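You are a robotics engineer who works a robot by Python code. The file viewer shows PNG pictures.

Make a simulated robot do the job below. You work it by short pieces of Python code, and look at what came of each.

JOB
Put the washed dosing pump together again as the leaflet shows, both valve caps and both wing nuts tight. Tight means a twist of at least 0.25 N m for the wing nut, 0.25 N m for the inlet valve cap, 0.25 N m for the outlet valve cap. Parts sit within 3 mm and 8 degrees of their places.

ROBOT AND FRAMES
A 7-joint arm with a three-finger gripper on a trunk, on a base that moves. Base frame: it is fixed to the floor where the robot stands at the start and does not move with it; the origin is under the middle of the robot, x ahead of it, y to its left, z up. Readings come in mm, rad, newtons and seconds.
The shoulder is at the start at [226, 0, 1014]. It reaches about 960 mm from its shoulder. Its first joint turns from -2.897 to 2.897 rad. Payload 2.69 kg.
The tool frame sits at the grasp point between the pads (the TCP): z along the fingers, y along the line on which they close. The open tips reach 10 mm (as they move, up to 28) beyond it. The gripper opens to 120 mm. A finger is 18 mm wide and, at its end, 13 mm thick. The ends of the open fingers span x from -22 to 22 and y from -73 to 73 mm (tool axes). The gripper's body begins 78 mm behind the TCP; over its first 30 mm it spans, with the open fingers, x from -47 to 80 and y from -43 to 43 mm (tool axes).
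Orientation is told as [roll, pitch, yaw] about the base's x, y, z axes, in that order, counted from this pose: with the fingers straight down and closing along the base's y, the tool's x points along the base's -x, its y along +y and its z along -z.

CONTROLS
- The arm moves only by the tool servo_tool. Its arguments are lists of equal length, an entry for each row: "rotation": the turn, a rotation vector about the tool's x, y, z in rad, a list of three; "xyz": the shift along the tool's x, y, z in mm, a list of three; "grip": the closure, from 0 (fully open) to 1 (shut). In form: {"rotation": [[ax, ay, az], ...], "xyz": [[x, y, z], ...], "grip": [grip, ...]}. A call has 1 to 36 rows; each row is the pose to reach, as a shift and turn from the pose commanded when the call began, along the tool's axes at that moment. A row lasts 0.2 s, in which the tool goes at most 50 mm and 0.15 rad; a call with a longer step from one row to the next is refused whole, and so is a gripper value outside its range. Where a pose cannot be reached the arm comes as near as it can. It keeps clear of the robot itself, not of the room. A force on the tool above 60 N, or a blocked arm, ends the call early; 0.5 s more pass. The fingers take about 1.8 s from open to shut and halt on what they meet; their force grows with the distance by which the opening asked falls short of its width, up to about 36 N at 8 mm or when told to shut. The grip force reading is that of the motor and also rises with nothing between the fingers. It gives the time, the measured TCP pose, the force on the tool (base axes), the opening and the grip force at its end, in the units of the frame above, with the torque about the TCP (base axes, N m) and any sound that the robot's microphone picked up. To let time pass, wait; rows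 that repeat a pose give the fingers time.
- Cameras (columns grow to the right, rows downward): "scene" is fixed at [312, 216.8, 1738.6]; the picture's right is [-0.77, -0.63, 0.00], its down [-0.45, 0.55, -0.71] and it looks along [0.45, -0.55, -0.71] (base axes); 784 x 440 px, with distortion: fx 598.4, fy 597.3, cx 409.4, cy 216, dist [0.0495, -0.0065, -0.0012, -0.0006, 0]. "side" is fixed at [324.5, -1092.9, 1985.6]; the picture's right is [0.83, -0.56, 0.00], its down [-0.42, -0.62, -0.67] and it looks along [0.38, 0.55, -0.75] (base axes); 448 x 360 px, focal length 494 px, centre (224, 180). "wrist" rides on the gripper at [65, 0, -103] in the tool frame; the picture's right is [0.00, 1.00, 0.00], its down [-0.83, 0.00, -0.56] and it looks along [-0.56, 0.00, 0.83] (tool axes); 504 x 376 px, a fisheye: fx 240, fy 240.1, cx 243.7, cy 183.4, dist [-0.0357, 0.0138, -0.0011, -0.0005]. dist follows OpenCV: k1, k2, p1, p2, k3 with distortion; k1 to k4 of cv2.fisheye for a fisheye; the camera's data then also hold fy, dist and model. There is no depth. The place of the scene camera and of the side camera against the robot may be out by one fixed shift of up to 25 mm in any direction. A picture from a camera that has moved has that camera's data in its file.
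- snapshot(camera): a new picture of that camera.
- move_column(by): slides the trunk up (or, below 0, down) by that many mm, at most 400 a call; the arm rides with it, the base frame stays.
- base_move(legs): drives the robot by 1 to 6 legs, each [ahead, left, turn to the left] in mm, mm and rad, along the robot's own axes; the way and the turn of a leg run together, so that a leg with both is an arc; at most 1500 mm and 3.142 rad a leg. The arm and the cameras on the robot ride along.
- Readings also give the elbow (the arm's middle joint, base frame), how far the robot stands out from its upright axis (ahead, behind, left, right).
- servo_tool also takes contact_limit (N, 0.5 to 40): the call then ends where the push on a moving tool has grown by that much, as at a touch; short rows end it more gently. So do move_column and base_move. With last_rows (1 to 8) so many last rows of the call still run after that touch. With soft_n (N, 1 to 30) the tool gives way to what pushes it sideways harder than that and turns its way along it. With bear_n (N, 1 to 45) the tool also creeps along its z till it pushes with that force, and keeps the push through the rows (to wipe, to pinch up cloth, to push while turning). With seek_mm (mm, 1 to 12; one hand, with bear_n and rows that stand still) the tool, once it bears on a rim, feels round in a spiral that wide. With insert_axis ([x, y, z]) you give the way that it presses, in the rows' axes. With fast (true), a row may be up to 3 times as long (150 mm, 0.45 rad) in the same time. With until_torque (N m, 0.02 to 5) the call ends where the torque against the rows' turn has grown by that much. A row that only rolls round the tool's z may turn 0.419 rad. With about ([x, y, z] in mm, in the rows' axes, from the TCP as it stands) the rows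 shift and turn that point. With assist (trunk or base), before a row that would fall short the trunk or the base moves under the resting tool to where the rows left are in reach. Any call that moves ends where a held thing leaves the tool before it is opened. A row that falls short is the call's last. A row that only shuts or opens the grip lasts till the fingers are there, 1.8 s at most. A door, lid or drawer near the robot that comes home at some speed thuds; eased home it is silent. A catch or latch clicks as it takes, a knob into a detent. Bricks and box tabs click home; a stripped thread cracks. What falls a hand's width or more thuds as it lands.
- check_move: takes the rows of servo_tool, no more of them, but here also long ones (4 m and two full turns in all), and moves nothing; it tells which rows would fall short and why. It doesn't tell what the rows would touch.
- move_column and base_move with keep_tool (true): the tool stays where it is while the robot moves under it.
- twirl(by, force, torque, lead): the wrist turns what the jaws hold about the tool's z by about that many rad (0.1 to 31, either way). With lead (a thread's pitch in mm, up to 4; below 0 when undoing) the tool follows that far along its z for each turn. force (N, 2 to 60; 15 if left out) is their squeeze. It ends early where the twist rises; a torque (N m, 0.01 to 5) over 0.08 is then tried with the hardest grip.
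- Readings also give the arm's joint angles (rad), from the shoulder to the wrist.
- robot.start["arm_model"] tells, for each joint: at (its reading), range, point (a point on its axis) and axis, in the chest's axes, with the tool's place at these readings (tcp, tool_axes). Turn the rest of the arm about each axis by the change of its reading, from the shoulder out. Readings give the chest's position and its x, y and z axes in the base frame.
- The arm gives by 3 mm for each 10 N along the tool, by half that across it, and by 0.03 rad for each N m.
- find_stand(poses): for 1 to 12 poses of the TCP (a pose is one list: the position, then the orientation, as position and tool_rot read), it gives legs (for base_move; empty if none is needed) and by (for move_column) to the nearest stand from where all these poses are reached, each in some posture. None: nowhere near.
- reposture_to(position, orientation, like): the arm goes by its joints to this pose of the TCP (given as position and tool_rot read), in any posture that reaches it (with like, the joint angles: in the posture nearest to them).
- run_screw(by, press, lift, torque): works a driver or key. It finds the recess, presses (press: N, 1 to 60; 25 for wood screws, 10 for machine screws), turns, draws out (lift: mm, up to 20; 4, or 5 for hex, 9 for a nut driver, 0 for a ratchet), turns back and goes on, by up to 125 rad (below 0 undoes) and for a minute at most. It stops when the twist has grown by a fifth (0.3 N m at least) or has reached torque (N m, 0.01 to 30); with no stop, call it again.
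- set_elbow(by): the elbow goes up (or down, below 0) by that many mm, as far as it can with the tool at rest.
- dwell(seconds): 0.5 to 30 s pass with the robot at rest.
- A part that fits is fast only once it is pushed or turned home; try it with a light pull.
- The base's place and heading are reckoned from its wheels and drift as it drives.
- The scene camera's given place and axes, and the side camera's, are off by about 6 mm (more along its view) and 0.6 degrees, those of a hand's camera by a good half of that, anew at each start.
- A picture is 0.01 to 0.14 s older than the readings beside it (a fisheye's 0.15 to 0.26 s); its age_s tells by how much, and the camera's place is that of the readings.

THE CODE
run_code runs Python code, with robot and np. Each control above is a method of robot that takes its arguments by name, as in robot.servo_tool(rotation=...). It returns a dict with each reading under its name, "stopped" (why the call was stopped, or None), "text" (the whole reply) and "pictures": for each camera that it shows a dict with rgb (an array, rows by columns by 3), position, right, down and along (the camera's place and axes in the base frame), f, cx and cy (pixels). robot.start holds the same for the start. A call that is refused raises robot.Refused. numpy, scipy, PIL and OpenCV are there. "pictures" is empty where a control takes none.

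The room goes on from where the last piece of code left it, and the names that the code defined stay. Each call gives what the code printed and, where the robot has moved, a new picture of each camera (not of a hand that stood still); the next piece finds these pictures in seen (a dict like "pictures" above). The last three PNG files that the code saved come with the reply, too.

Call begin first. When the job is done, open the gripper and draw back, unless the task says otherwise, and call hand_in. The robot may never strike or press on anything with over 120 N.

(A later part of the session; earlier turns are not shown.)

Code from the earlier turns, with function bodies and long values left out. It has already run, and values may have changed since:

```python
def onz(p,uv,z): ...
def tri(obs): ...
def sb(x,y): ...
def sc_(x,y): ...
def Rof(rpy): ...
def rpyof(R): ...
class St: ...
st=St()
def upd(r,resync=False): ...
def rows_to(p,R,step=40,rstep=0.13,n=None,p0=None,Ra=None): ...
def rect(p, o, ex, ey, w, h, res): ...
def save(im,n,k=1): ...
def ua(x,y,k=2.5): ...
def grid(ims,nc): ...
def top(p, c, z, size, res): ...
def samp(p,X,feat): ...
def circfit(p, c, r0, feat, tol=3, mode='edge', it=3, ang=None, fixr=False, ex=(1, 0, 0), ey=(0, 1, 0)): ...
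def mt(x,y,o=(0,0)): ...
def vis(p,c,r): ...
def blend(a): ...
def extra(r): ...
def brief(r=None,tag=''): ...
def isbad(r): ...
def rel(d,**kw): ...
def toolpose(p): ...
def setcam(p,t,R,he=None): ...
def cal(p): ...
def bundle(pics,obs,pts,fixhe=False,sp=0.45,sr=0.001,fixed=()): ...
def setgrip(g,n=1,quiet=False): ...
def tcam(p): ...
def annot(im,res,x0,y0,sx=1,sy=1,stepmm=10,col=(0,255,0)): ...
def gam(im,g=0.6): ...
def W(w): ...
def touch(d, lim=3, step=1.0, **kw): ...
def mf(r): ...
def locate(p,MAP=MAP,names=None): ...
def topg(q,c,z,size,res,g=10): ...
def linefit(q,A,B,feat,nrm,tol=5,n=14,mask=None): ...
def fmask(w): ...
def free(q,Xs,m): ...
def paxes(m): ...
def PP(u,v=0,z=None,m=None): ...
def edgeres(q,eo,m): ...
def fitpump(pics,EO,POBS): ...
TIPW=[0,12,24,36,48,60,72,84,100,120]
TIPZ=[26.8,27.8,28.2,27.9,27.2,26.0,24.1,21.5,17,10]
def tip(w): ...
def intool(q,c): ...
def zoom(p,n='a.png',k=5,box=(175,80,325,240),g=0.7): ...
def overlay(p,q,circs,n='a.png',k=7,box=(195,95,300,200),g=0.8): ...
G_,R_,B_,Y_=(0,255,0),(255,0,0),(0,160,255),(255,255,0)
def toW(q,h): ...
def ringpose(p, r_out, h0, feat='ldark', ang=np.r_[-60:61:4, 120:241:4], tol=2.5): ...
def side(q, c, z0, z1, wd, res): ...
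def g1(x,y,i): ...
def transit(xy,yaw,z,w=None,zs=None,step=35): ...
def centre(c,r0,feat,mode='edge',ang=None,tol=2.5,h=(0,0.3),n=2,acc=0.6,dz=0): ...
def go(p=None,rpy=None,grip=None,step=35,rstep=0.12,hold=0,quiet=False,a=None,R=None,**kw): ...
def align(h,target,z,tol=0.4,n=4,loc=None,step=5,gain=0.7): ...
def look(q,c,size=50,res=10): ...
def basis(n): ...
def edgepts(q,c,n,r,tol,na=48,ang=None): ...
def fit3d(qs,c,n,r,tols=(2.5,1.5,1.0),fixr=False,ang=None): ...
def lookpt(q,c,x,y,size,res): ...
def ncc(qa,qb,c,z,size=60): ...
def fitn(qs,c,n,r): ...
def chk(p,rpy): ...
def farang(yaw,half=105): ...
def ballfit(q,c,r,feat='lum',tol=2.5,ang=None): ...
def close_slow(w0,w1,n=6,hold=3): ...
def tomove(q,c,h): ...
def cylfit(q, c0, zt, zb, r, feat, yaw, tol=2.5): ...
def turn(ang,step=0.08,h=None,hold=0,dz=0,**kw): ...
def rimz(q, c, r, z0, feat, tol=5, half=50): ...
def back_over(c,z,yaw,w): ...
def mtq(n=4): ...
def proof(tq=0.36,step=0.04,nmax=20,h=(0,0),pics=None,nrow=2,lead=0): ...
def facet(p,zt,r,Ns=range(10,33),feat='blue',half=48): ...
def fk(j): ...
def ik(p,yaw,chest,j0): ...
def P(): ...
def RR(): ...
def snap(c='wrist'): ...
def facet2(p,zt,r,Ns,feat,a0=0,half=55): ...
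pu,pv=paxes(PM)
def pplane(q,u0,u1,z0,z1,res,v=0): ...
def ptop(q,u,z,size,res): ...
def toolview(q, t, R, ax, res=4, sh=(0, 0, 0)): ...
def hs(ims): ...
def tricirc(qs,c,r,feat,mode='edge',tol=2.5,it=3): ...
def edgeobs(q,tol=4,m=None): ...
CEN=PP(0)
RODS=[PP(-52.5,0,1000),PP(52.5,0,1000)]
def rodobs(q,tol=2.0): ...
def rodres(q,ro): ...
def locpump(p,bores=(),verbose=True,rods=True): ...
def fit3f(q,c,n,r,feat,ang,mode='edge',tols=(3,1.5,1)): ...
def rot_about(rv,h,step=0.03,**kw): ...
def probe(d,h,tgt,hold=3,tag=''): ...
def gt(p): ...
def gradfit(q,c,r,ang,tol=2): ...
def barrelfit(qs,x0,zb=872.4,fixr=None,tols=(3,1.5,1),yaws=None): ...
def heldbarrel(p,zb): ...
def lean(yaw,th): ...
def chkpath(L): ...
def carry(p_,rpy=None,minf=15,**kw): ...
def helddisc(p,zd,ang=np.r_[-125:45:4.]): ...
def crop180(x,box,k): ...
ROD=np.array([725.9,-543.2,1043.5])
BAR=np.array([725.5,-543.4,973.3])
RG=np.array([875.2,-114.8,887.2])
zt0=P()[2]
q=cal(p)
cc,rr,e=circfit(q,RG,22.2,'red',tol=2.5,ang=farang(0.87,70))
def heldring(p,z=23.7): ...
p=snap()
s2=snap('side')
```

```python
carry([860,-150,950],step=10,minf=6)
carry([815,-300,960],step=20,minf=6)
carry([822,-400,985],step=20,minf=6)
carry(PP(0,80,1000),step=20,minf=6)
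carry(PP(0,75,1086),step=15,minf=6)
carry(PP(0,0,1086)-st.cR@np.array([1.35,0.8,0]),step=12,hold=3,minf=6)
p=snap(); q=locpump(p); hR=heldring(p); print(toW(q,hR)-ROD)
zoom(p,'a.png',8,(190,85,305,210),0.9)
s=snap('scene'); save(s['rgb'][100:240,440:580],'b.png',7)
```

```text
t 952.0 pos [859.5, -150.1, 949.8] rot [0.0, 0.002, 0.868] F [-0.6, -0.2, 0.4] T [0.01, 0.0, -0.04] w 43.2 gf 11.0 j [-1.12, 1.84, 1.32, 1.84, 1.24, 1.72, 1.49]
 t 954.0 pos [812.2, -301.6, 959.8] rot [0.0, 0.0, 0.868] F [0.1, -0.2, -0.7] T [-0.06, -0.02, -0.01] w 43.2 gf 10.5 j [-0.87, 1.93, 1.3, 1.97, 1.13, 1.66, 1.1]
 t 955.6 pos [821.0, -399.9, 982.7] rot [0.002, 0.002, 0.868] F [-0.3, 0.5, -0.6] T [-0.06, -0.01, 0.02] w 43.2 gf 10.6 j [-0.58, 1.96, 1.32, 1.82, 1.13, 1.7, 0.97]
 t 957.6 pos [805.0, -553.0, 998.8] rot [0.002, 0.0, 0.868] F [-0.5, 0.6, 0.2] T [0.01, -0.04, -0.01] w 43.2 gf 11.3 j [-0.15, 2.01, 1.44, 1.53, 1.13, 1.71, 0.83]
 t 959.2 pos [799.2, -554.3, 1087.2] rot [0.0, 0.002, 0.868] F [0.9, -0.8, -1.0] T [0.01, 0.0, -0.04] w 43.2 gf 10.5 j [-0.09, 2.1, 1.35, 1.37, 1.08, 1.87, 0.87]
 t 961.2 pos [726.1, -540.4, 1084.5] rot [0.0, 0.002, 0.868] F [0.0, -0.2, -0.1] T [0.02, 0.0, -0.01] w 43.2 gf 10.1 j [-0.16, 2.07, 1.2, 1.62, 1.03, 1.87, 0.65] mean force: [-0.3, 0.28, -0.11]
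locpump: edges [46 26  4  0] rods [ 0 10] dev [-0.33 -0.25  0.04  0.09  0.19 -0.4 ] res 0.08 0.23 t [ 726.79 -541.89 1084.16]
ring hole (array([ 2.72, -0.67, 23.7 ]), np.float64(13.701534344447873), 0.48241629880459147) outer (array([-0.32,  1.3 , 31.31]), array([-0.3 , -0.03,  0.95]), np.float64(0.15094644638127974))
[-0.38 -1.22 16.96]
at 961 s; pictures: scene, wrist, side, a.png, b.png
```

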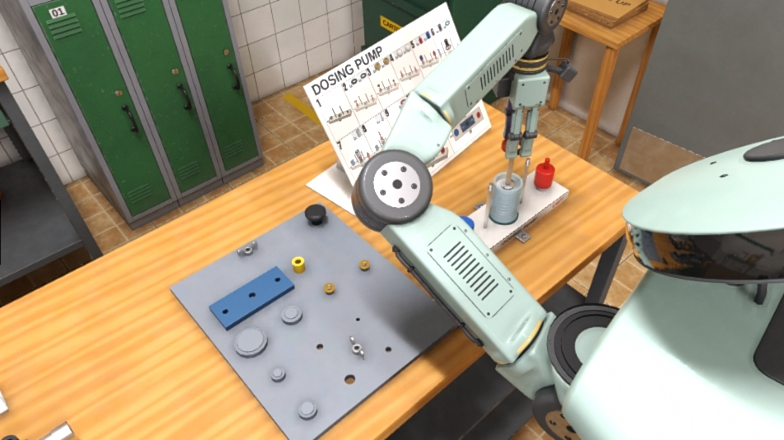

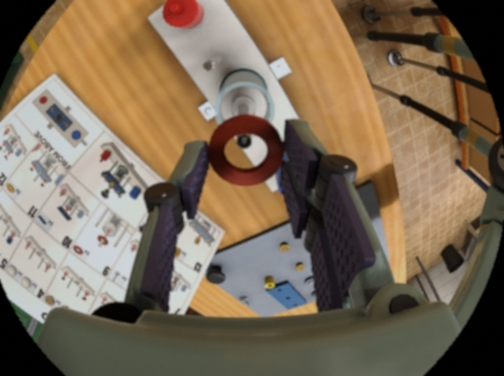

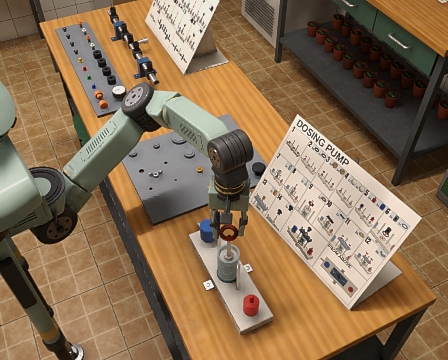

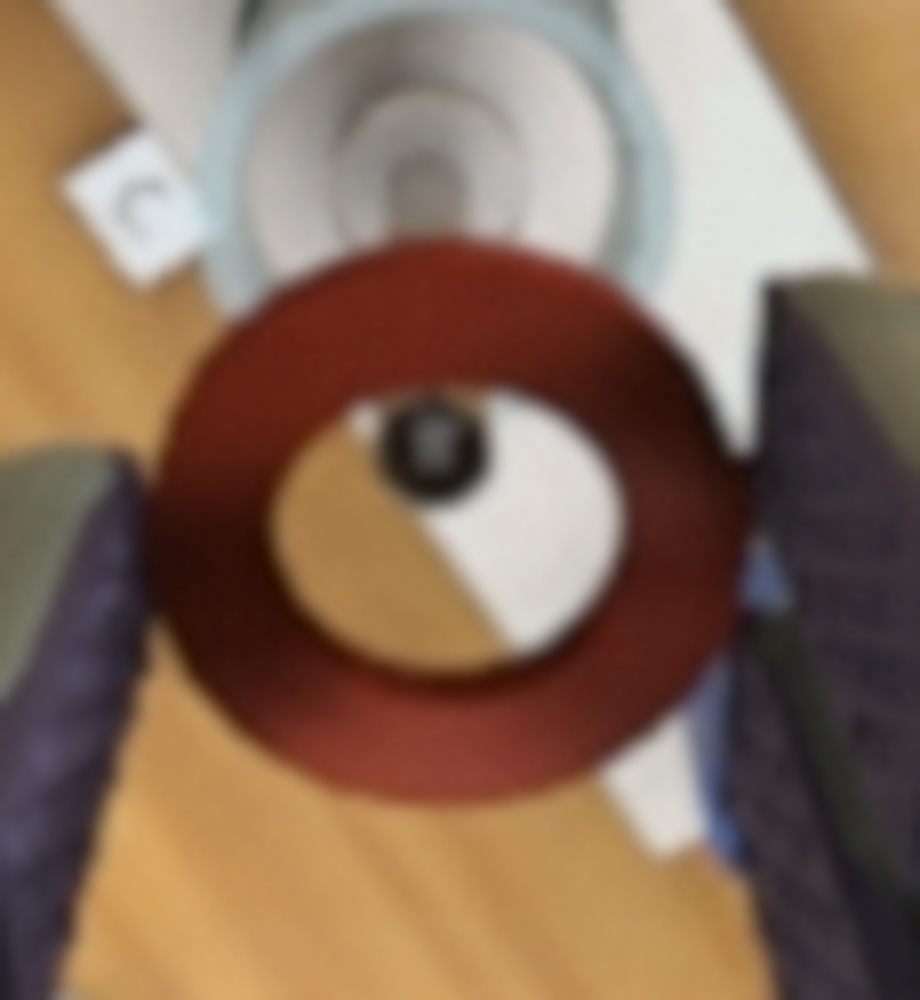

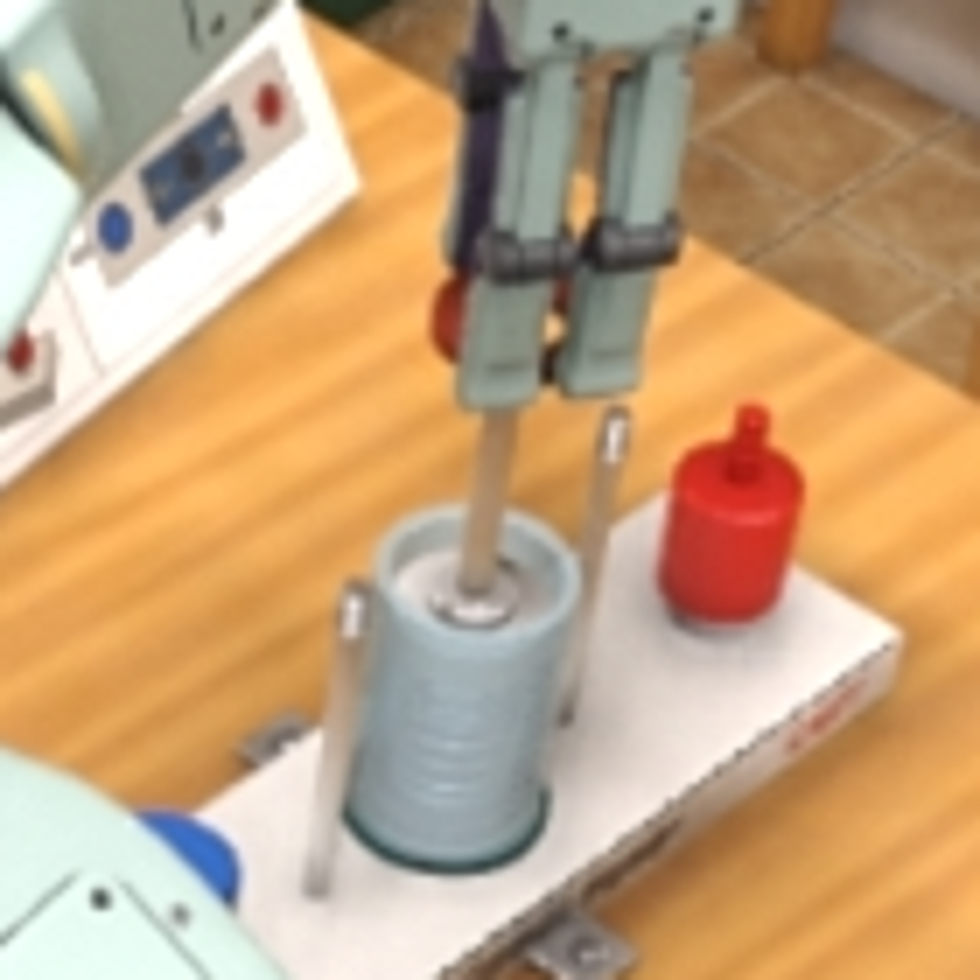

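```python
def heldring2(p,z=23.7):
    tq=tcam(p); a=gradfit(tq,[1.3,0.8,z],21.95,np.r_[115:246:4.],tol=1.5); b=gradfit(tq,[1.3,0.8,z],12.3,np.r_[-100:101:4.],tol=1.5); c=gradfit(tq,[1.3,0.8,z+5],21.95,np.r_[-50:51:4.],tol=1.5); print('ring far',a,'hole',b,'near bottom',c); return a[0]
heldring2(p)
hR=np.array([1.3,0.8,23.7]); hRb=hR+[0,0,5]
p,q=align(hRb,BAR,1078,tol=1.0,n=1)
r=touch([0,0,-70],lim=2,step=5,hold=2); assert not isbad(r)
p,q=align(hRb,BAR,1005,tol=0.35,n=4)
heldring2(p)
rim=gradfit(q,BAR,27.5,np.degrees(0.87)+180+np.r_[-55:56:4.],tol=2); rim2=gradfit(q,BAR,27.5,np.degrees(0.87)+np.r_[-55:56:4.],tol=2); print('rim near/far',rim[0]-BAR,rim2[0]-BAR)
overlay(p,q,[(toW(q,hR),21.95,G_),(toW(q,hRb),21.95,B_),(BAR,27.5,R_),(BAR,23.3,Y_)],'a.png',k=8,box=(190,90,305,210))
s=snap('scene'); save(s['rgb'][120:240,445:565],'b.png',8)
```

```text
ring far (array([ 1.21,  0.6 , 23.7 ]), np.float64(0.09478850497166391)) hole (array([ 2.17,  0.68, 23.7 ]), np.float64(0.17471517524994162)) near bottom (array([ 1.51,  0.72, 28.7 ]), np.float64(0.10018196066391916))
  align err [ 0.18 -1.13 -6.21] t [ 726.8  -541.78 1084.21] tilt [0. 1.]
  align err [ 0.65 -0.02 -0.67] t [ 726.34 -542.89 1078.67] tilt [1. 1.]
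 t 965.7 pos [726.3, -542.1, 1008.9] rot [0.0, 0.002, 0.868] F [0.2, -0.4, -0.4] T [-0.01, 0.01, -0.02] w 43.2 gf 10.0 j [-0.19, 1.98, 1.28, 1.77, 1.11, 1.75, 0.6] mean force: [-0.11, -0.46, 0.22]
  align err [ 0.68  0.64 -3.93] t [ 726.33 -543.53 1008.93] tilt [1. 2.]
  align err [ 0.12  0.05 -0.52] t [ 726.85 -542.92 1005.52] tilt [-1.  2.]
ring far (array([ 1.37,  0.73, 23.7 ]), np.float64(0.10343845575112098)) hole (array([ 1.74,  1.  , 23.7 ]), np.float64(0.13778219958836058)) near bottom (array([ 3.25,  1.38, 28.7 ]), np.float64(0.035640115725467325))
rim near/far [-0.48  0.55  0.  ] [-0.98 -0.26  0.  ]
at 966 s; pictures: scene, wrist, side, a.png, b.png
```

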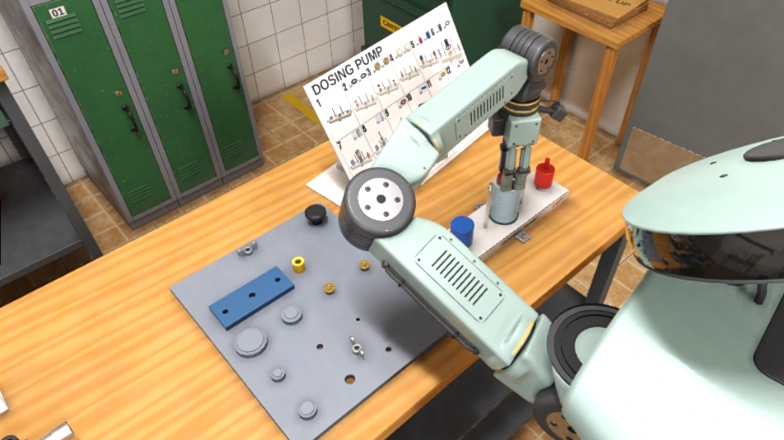

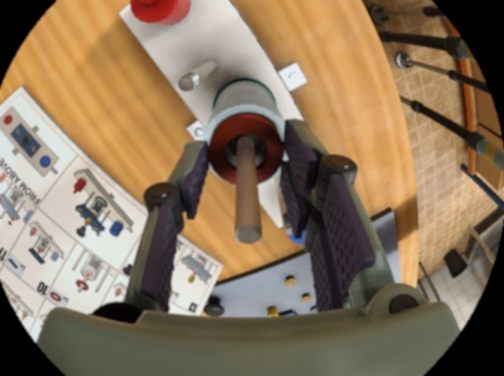

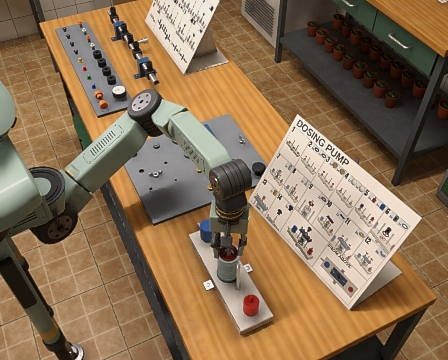

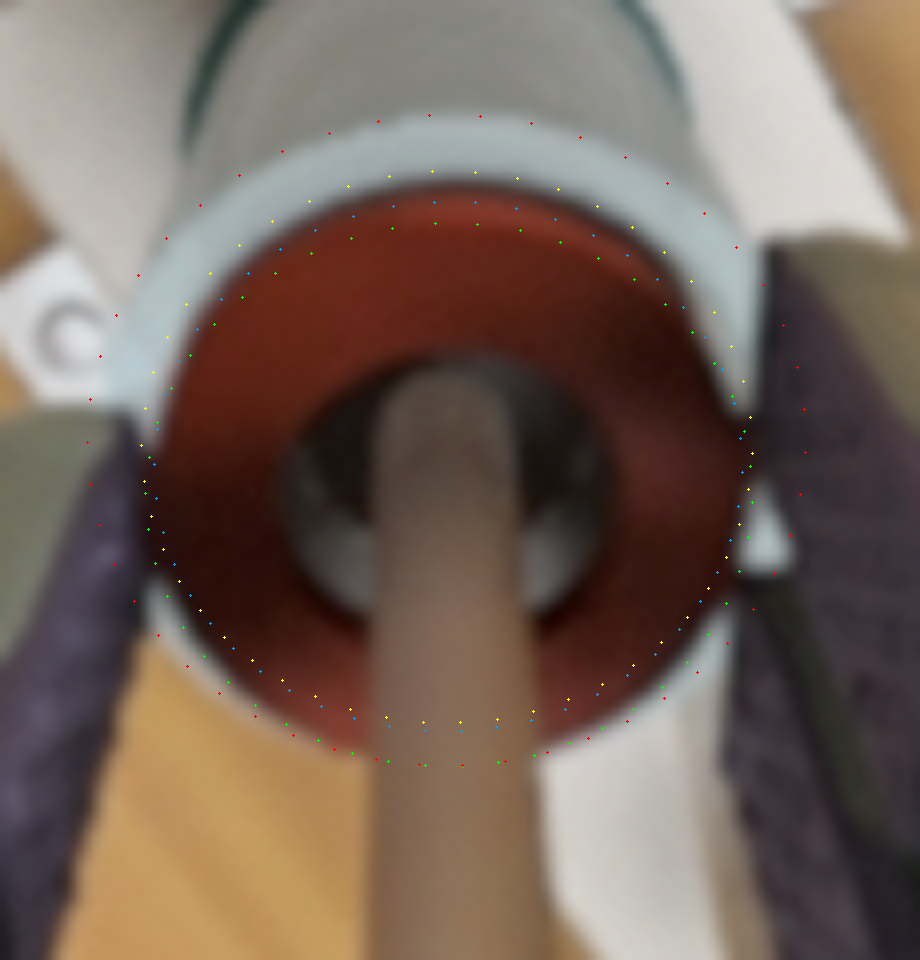

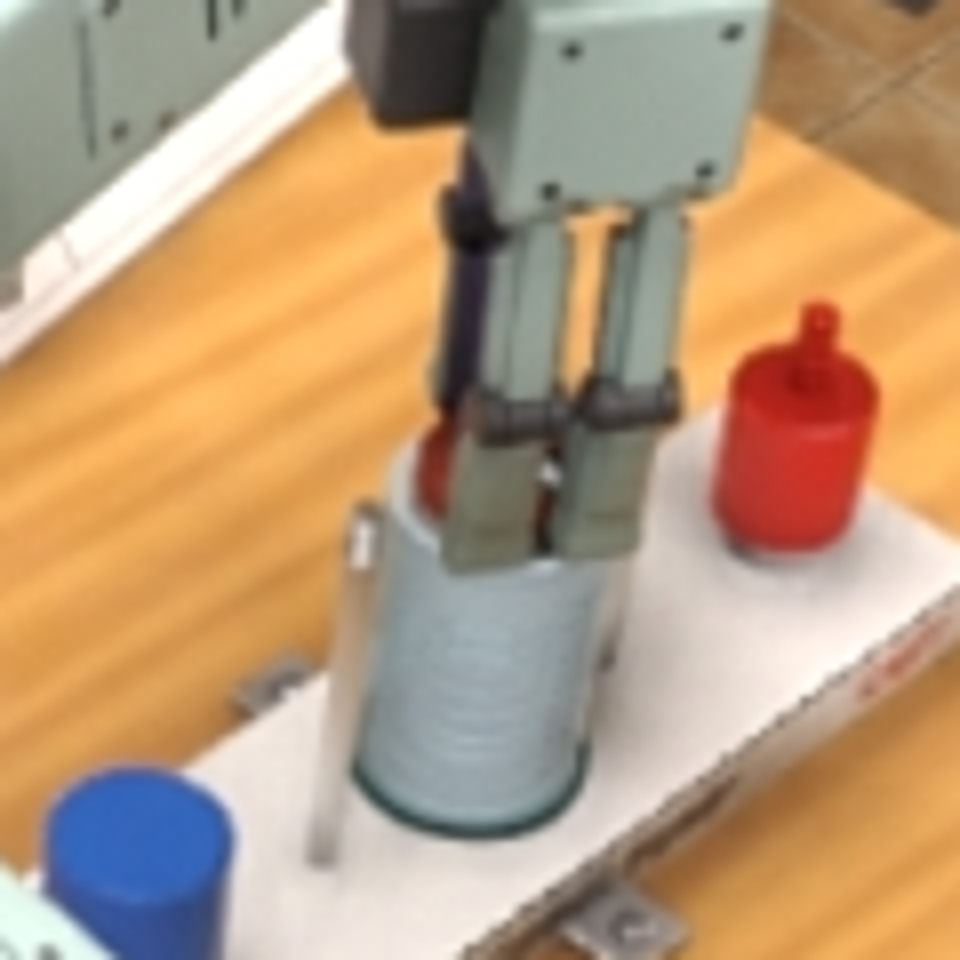

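```python
def ringrim(p,q):
    rim=gradfit(q,BAR,27.5,np.degrees(0.87)+180+np.r_[-60:61:4.],tol=2); e=rim[0]-toW(q,hRb); print('rim - ring',e.round(2),'tool',(q['Rt'].T@e).round(2)); return e
e=ringrim(p,q)
r=rel([e[0],e[1],0],hold=2,a=0,quiet=True)
p=snap(); q=locpump(p); e=ringrim(p,q)
if np.hypot(e[0],e[1])>0.45:
    r=rel([e[0]*0.7,e[1]*0.7,0],hold=2,a=0,quiet=True)
    p=snap(); q=locpump(p); e=ringrim(p,q)
r=touch([0,0,-8],lim=1.5,step=0.6)
p=snap(); q=locpump(p); e=ringrim(p,q); heldring2(p)
overlay(p,q,[(toW(q,hR),21.95,G_),(BAR,27.5,R_)],'a.png',k=8,box=(190,90,305,210))
```

```text
rim - ring [-0.33  0.6  -3.52] tool [-0.25  0.65  3.52]
locpump: edges [44 16  0  0] rods [ 0 18] dev [-0.94 -0.32  0.45 -0.05  0.22 -1.08] res 0.1 0.04 t [ 726.6  -543.08 1005.19]
rim - ring [-0.15  0.8  -3.19] tool [-0.52  0.63  3.19]
locpump: edges [45 16  0  0] rods [ 0 16] dev [ 0.43 -0.51  0.85 -0.23 -0.23 -1.32] res 0.09 0.05 t [ 726.78 -541.49 1006.04]
rim - ring [-0.33 -0.81 -4.05] tool [ 0.83 -0.28  4.05]
 t 970.1 pos [725.5, -541.2, 1000.2] rot [0.0, 0.002, 0.868] F [0.2, 0.0, 0.6] T [0.03, 0.0, -0.01] w 43.2 gf 10.2 j [-0.2, 1.97, 1.29, 1.78, 1.12, 1.74, 0.6] stopped in row 9: the force on the tool changed by as much as was asked; the commanded pose now lies on the row's line, as far along as the tool got
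locpump: edges [45 15  0  0] rods [ 0 19] dev [-0.23 -0.35  0.03 -0.11  0.09 -0.36] res 0.1 0.05 t [ 726.37 -541.96 1001.12]
rim - ring [ 0.21 -0.32  0.87] tool [ 0.11 -0.37 -0.87]
ring far (array([ 1.35,  0.63, 23.7 ]), np.float64(0.05016105915175295)) hole (array([ 1.75,  1.07, 23.7 ]), np.float64(0.10825770023168424)) near bottom (array([ 2.43,  0.51, 28.7 ]), np.float64(0.12453329248303291))
at 970 s; pictures: scene, wrist, side, a.png
```

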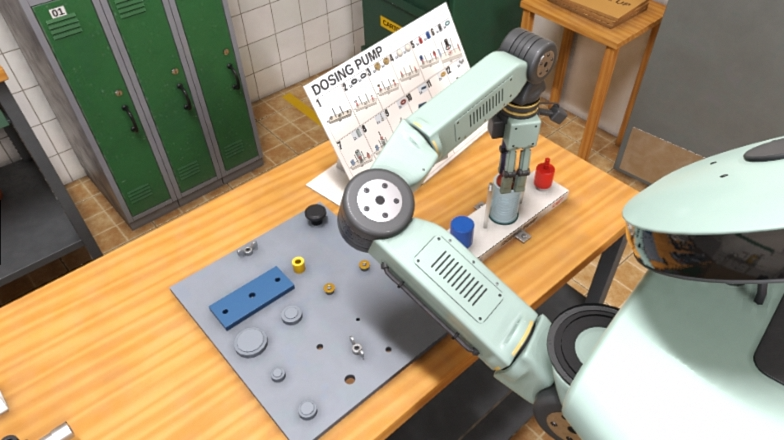

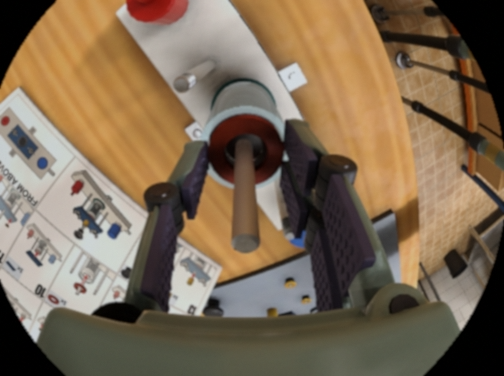

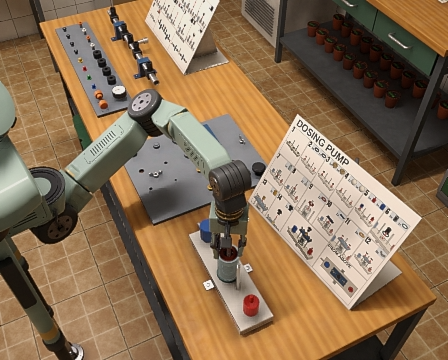

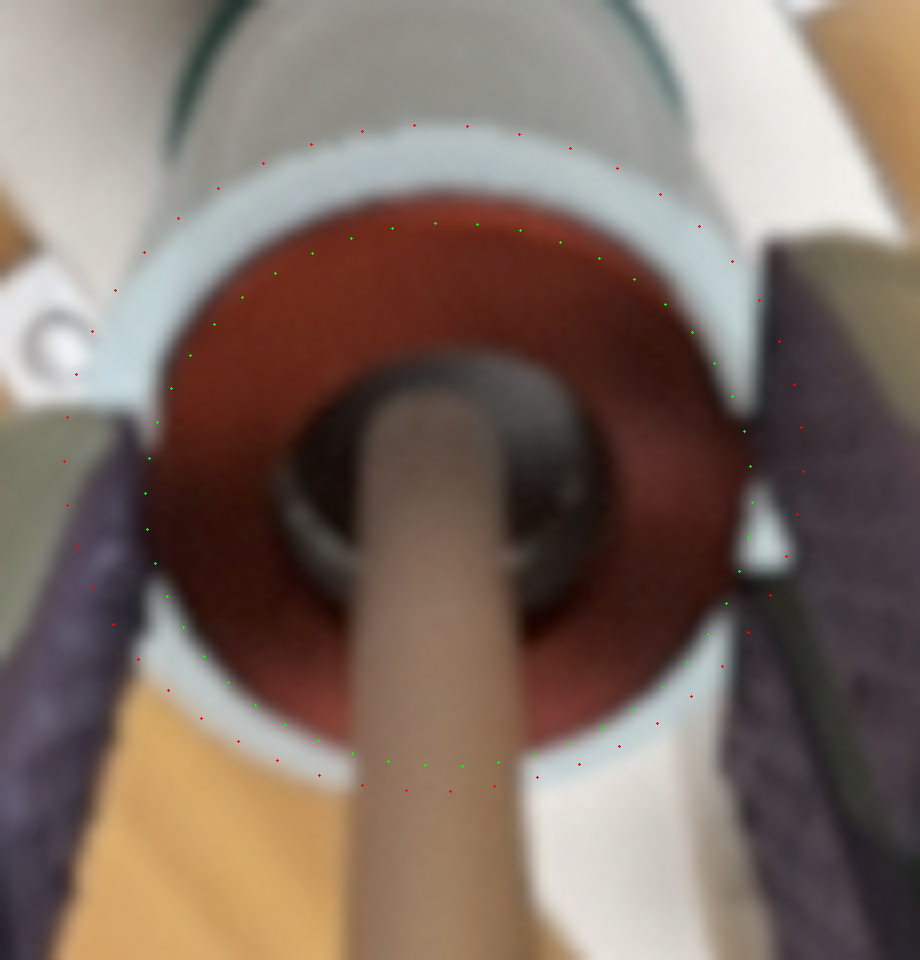

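```python
setgrip(W(50),n=3)
p=snap(); q=locpump(p); zoom(p,'a.png',8,(190,90,305,210),0.8)
r=rel([0,0,30],step=6,hold=2)
p=snap(); q=locpump(p); pr1=p; qr1=q
overlay(p,q,[([725.7,-543.3,964],21.95,G_),([725.7,-543.3,964],12.3,B_),(BAR,27.5,R_)],'b.png',k=8,box=(190,80,305,200))
s=snap('scene'); save(s['rgb'][120:240,445:565],'c.png',8)
```

```text
t 971.0 pos [725.5, -541.2, 1000.2] rot [0.0, 0.002, 0.868] F [-0.5, -0.3, -0.1] T [0.0, 0.01, 0.01] w 49.6 gf 0.1 j [-0.2, 1.97, 1.29, 1.78, 1.12, 1.74, 0.6] mean force: [0.0, 0.27, -0.19]
locpump: edges [45 15  0  0] rods [ 0 19] dev [-0.23 -0.29  0.12 -0.    0.07 -0.37] res 0.09 0.04 t [ 726.37 -541.9  1001.21]
 t 972.7 pos [726.3, -541.4, 1031.4] rot [0.0, 0.002, 0.868] F [-0.1, 0.5, -0.7] T [-0.04, 0.01, 0.01] w 49.6 gf 0.1 j [-0.19, 2.0, 1.26, 1.73, 1.08, 1.78, 0.61] mean force: [0.55, 0.2, 0.09]
locpump: edges [42 20  0  0] rods [ 1 19] dev [-0.83 -0.52 -0.84 -0.14  0.48 -0.64] res 0.09 0.04 t [ 726.53 -541.91 1030.39]
at 973 s; pictures: scene, wrist, side, a.png, b.png, c.png
```

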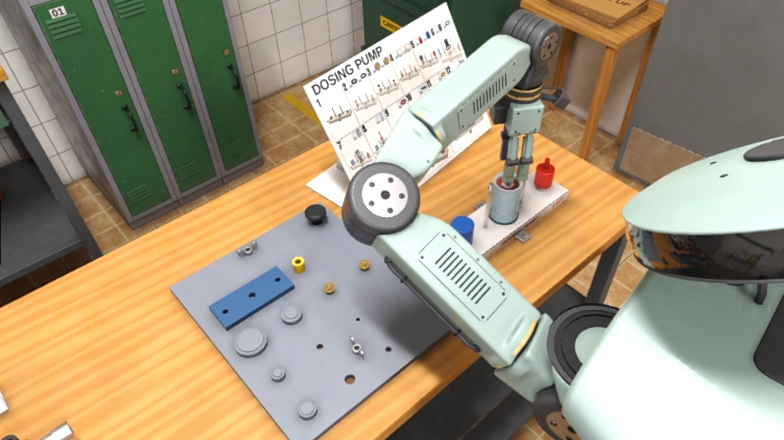

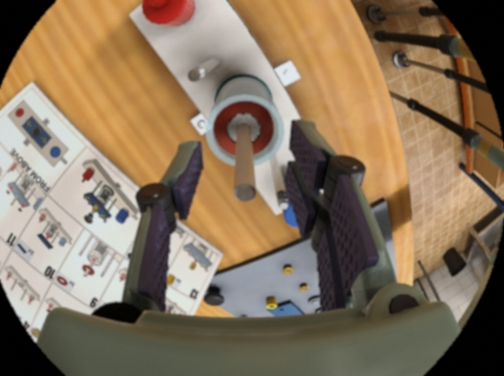

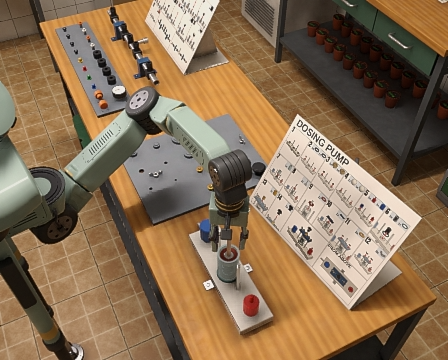

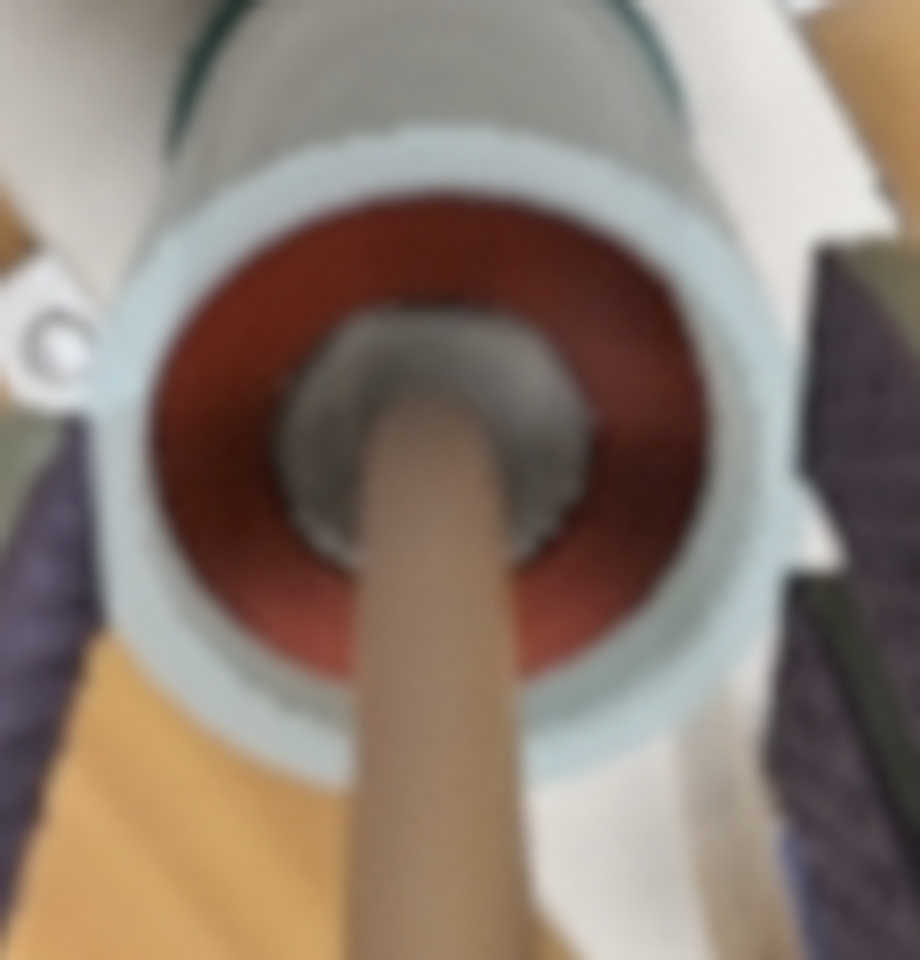

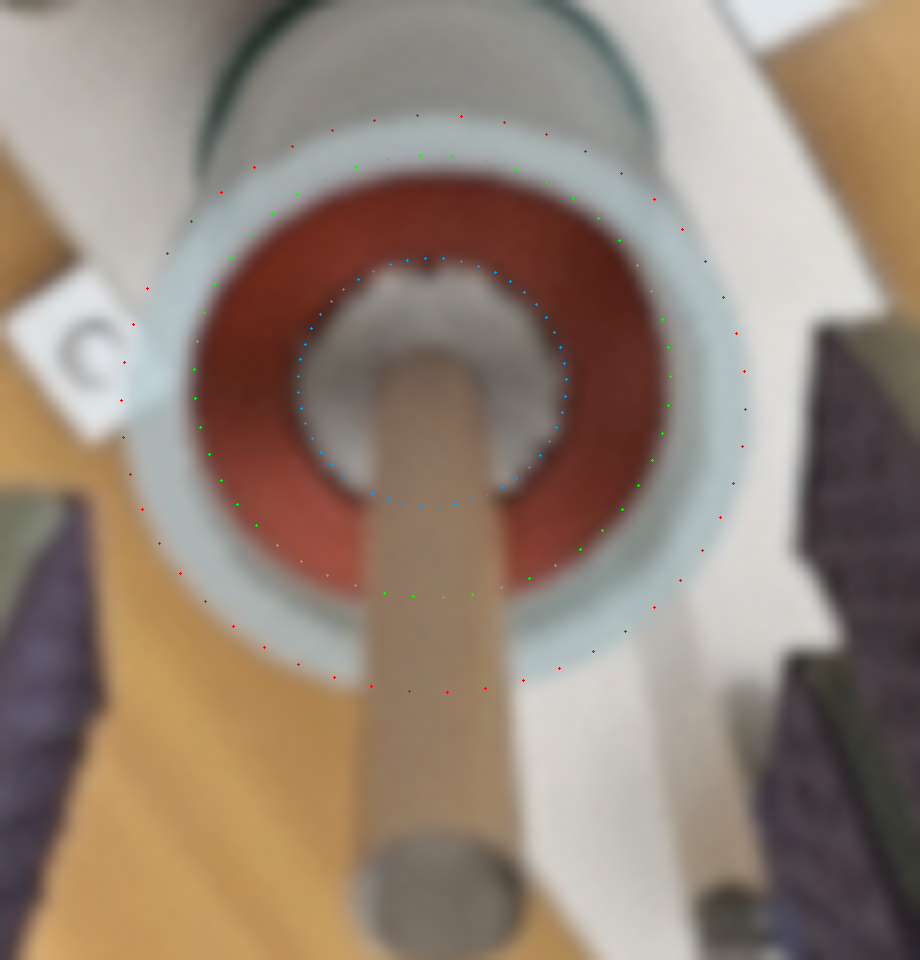

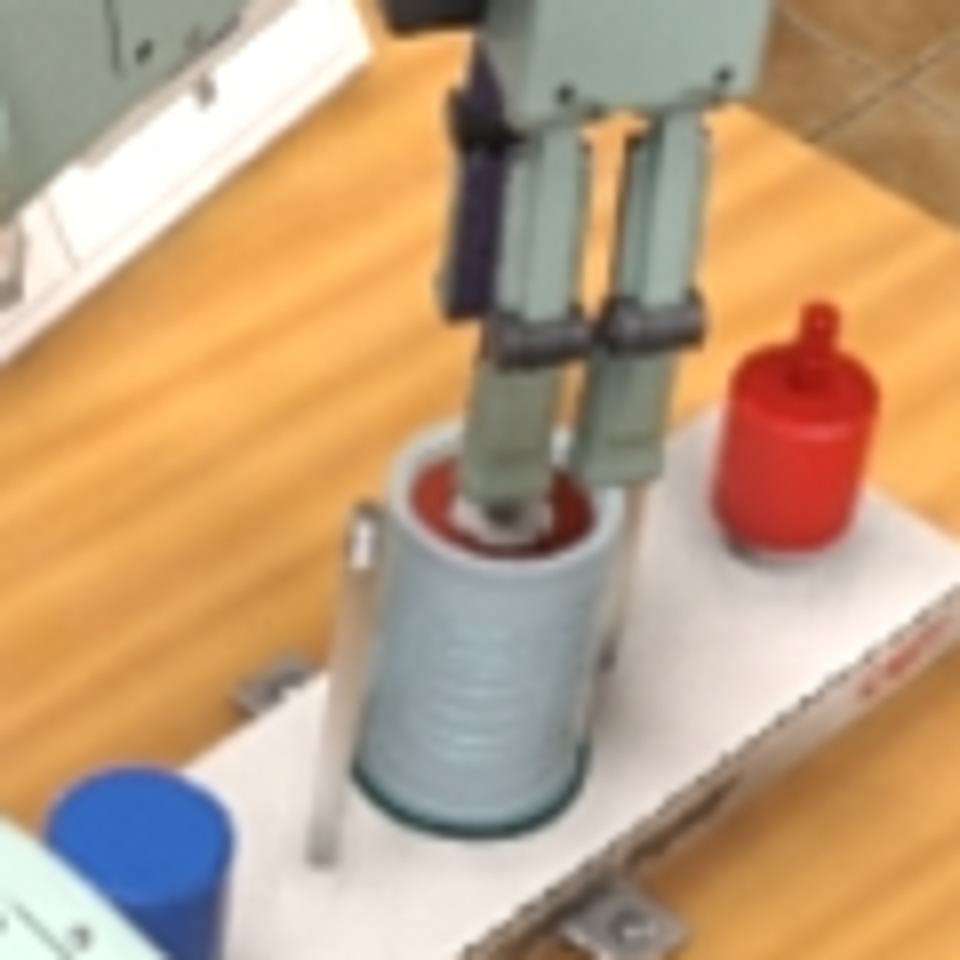

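```python
r=go([st.cp[0],st.cp[1],1092],step=15,quiet=True); assert not isbad(r)
r=go([765,-480,1092],step=25,quiet=True); assert not isbad(r)
r=go([860,-270,1030],[0,0,1.2],step=35,quiet=True,grip=W(72)); assert not isbad(r)
r=go([954.5,-97.5,975],[0,0,1.42],step=35,quiet=True); assert not isbad(r)
r=go([954.5,-97.5,925],step=15,hold=3); assert not isbad(r)
p=snap(); q=cal(p); pl1=p
tq=tcam(p); zt=q['t'][2]-884
im=rect(tq,[90,-50,zt],[0,1,0],[-1,0,0],100,180,5); save(annot(gam(im,0.7),5,-50,90,1,-1,10),'a.png'); print(q['t'])
```

```text
t 980.3 pos [952.9, -96.0, 926.0] rot [-0.004, -0.005, 1.42] F [-0.1, 0.3, -0.8] T [-0.03, -0.01, 0.01] w 71.6 gf 0.0 j [-0.97, 1.78, 1.42, 1.47, 1.37, 1.73, 1.19] mean force: [0.11, 0.18, -0.02]
[954.   -95.98 925.87]
at 980 s; pictures: scene, wrist, side, a.png
```

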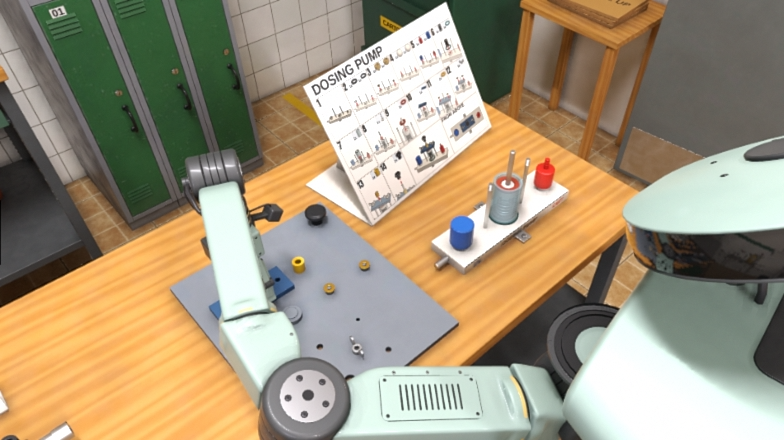

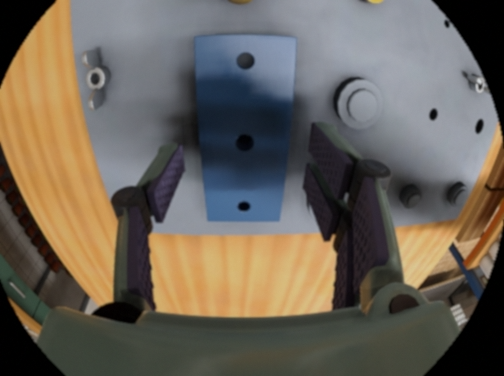

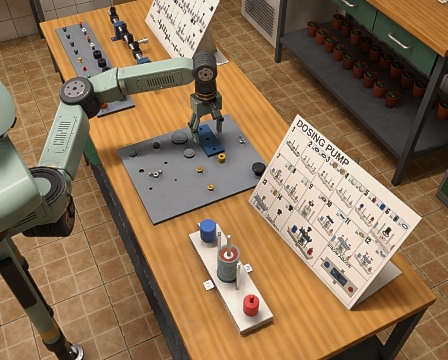

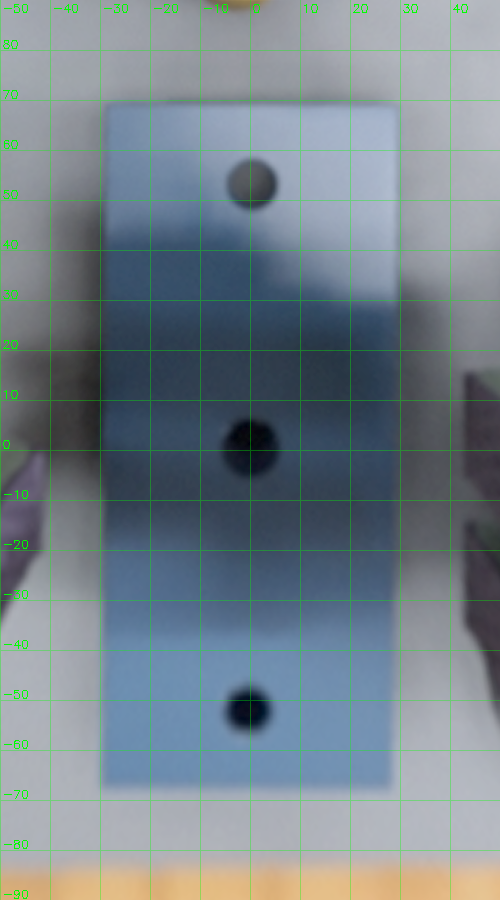

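```python
def heldplate(p,z,x0=0.5,verbose=True):
    tq=tcam(p); o=[]
    for x,r in ((52.5,5.1),(0,5.7),(-52.5,5.1)):
        ang=np.r_[0:360:8.] if x>0 else np.r_[70:291:6.]
        a=gradfit(tq,[x+x0,0.1,z],r,ang,tol=2); o.append(a[0])
    o=np.array(o)
    if verbose: print('plate holes in tool',o[:,:2].round(2).tolist(),'z',z)
    return o
heldplate(p,zt)
r=go(st.cp+[0,0,-15]+st.cR@np.array([0.4,0,0]),[0,0,1.413],step=6,grip=W(68),hold=1,a=0,quiet=True)
r=touch([0,0,901-st.cp[2]],lim=3,step=2,hold=2)
p=snap(); q=cal(p); zp=q['t'][2]-884; heldplate(p,zp,0)
setgrip(W(61)); setgrip(W(47),n=2)
p=snap(); q=cal(p); heldplate(p,zp,0)
r=rel([0,0,10],step=4,hold=2)
p=snap(); HP=heldplate(p,zp,0)
im=rect(tcam(p),[90,-50,zp],[0,1,0],[-1,0,0],100,180,5); save(annot(gam(im,0.7),5,-50,90,1,-1,10),'a.png')
```

```text
plate holes in tool [[53.1, 0.44], [0.26, 0.14], [-51.07, -0.46]] z 41.87037123183518
 t 982.9 pos [952.9, -97.4, 902.7] rot [-0.004, -0.004, 1.413] F [-0.6, -0.5, 0.0] T [0.03, 0.0, -0.01] w 67.7 gf 0.1 j [-0.98, 1.76, 1.45, 1.5, 1.4, 1.7, 1.19] mean force: [0.05, 0.39, 0.1]
plate holes in tool [[52.53, -0.35], [-0.58, -0.33], [-52.4, -0.3]] z 18.54182420570055
 t 983.5 pos [952.9, -97.4, 902.7] rot [-0.004, -0.004, 1.413] F [0.5, -0.1, -1.4] T [0.01, 0.0, -0.01] w 61.1 gf 0.0 j [-0.98, 1.76, 1.45, 1.5, 1.4, 1.7, 1.19] mean force: [-0.3, -0.03, -0.12]
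 t 984.5 pos [952.9, -97.4, 902.8] rot [-0.004, -0.004, 1.413] F [0.7, 0.3, -0.8] T [0.03, 0.03, 0.05] w 58.1 gf 35.8 j [-0.98, 1.76, 1.45, 1.5, 1.4, 1.7, 1.19] mean force: [0.12, -0.25, 0.23]
plate holes in tool [[52.41, 0.47], [-0.64, 0.57], [-52.36, 0.6]] z 18.54182420570055
 t 985.6 pos [953.8, -98.0, 911.3] rot [-0.004, -0.004, 1.411] F [0.1, -0.1, -3.0] T [0.02, 0.02, -0.03] w 58.1 gf 36.1 j [-0.98, 1.77, 1.44, 1.49, 1.39, 1.71, 1.19] mean force: [-0.2, 0.03, -1.59]
plate holes in tool [[52.41, 0.46], [-0.65, 0.58], [-52.28, 0.61]] z 18.54182420570055
at 986 s; pictures: scene, wrist, side, a.png
```

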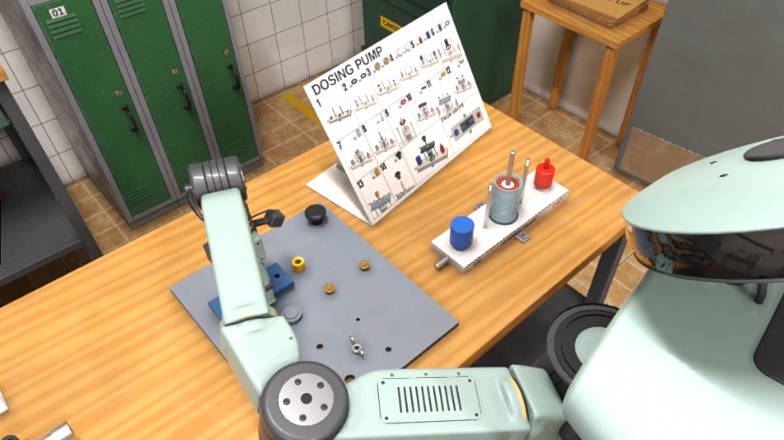

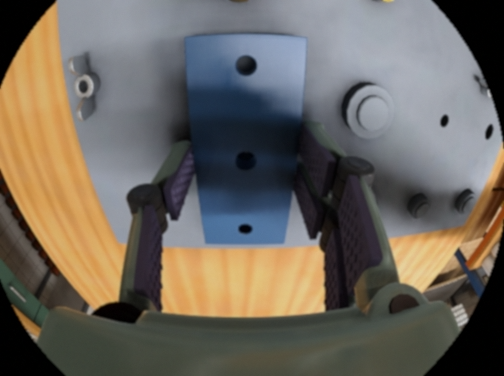

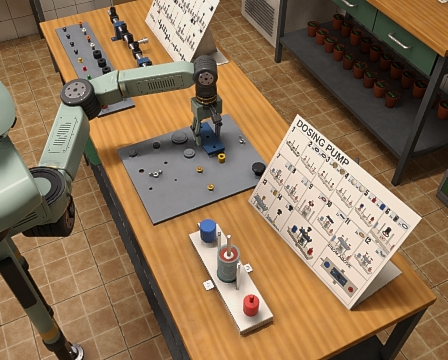

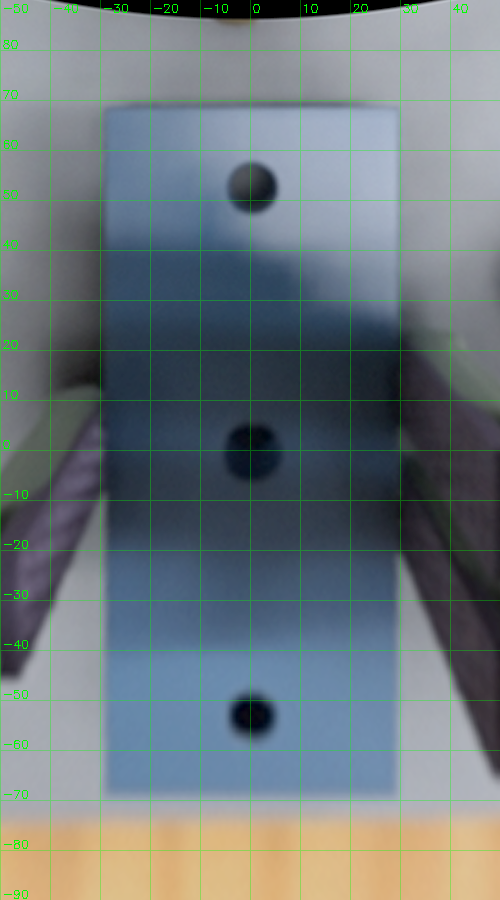

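```python
s=snap('scene')
for uv,z in (((372,225),862.4),((492,128),862.4),((305,87),1140)):
    X=onz(s,np.array(uv,float),z); print(X.round(),((X-np.r_[CEN[:2],0])@pv).round())
hC=np.array([-0.15,0.55,18.5]); hCb=hC+[0,0,11.6]
yawP=np.arctan2(-pu[1],-pu[0]); print(yawP, RODS)
carry([950,-105,950],step=10)
carry([830,-290,965],[0,0,yawP],step=20)
carry([818,-380,1010],step=20)
carry(PP(0,72,1030),step=20)
carry(PP(0,68,1087),step=15)
carry(PP(0,0,1087),step=12,hold=3)
p=snap(); st.rodz_old=st.rodz; print(st.rodz); q=locpump(p); HP=heldplate(p,18.5,0); print(toW(q,hCb)-ROD)
save(p['rgb'],'a.png',2)
s=snap('scene'); save(s['rgb'][90:240,430:580],'b.png',6)
```

```text
[ 913. -395.  862.] 164.0
[ 908. -826.  862.] 222.0
[1048. -384. 1140.] 296.0
1.4249619761499845 [array([ 733.34, -491.45, 1000.  ]), array([ 718.08, -595.33, 1000.  ])]
 t 986.8 pos [948.4, -104.7, 952.4] rot [-0.004, -0.006, 1.413] F [0.1, 0.9, -2.0] T [-0.02, 0.02, -0.05] w 58.1 gf 35.5 j [-0.96, 1.82, 1.4, 1.46, 1.34, 1.76, 1.18]
 t 989.6 pos [829.2, -291.4, 966.6] rot [0.005, -0.001, 1.424] F [-0.4, 0.0, -2.7] T [-0.03, 0.01, -0.02] w 58.1 gf 35.8 j [-0.86, 1.91, 1.3, 1.92, 1.16, 1.7, 0.59]
 t 991.1 pos [816.7, -381.2, 1010.7] rot [0.005, -0.001, 1.422] F [-0.3, 0.1, -2.6] T [0.0, -0.05, -0.02] w 58.1 gf 35.8 j [-0.64, 2.01, 1.29, 1.81, 1.07, 1.72, 0.45]
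 t 993.4 pos [797.1, -552.4, 1030.7] rot [0.005, -0.001, 1.424] F [0.6, -0.1, -2.3] T [0.0, 0.01, -0.04] w 58.1 gf 35.6 j [-0.14, 2.05, 1.4, 1.5, 1.1, 1.76, 0.27]
 t 994.7 pos [791.9, -552.2, 1087.5] rot [0.005, 0.0, 1.424] F [0.0, -0.2, -2.1] T [0.01, -0.03, -0.01] w 58.1 gf 36.0 j [-0.11, 2.12, 1.35, 1.39, 1.05, 1.85, 0.3]
 t 996.6 pos [726.6, -542.4, 1086.6] rot [0.005, -0.001, 1.422] F [-0.2, 0.1, -2.2] T [-0.03, 0.05, 0.0] w 58.1 gf 36.0 j [-0.16, 2.09, 1.22, 1.6, 1.01, 1.86, 0.1] mean force: [-0.28, -0.11, -2.65]
(915, 982)
locpump: edges [9 9 0 0] rods [2 0] dev [ 0.01  0.02 -0.07  0.05  0.14 -0.64] res 0.05 0.55 t [ 726.96 -542.67 1086.01]
plate holes in tool [[52.58, 0.36], [-0.55, 0.53], [-52.41, 0.44]] z 18.5
[ 0.4   0.81 12.41]
at 997 s; pictures: scene, wrist, side, a.png, b.png
```

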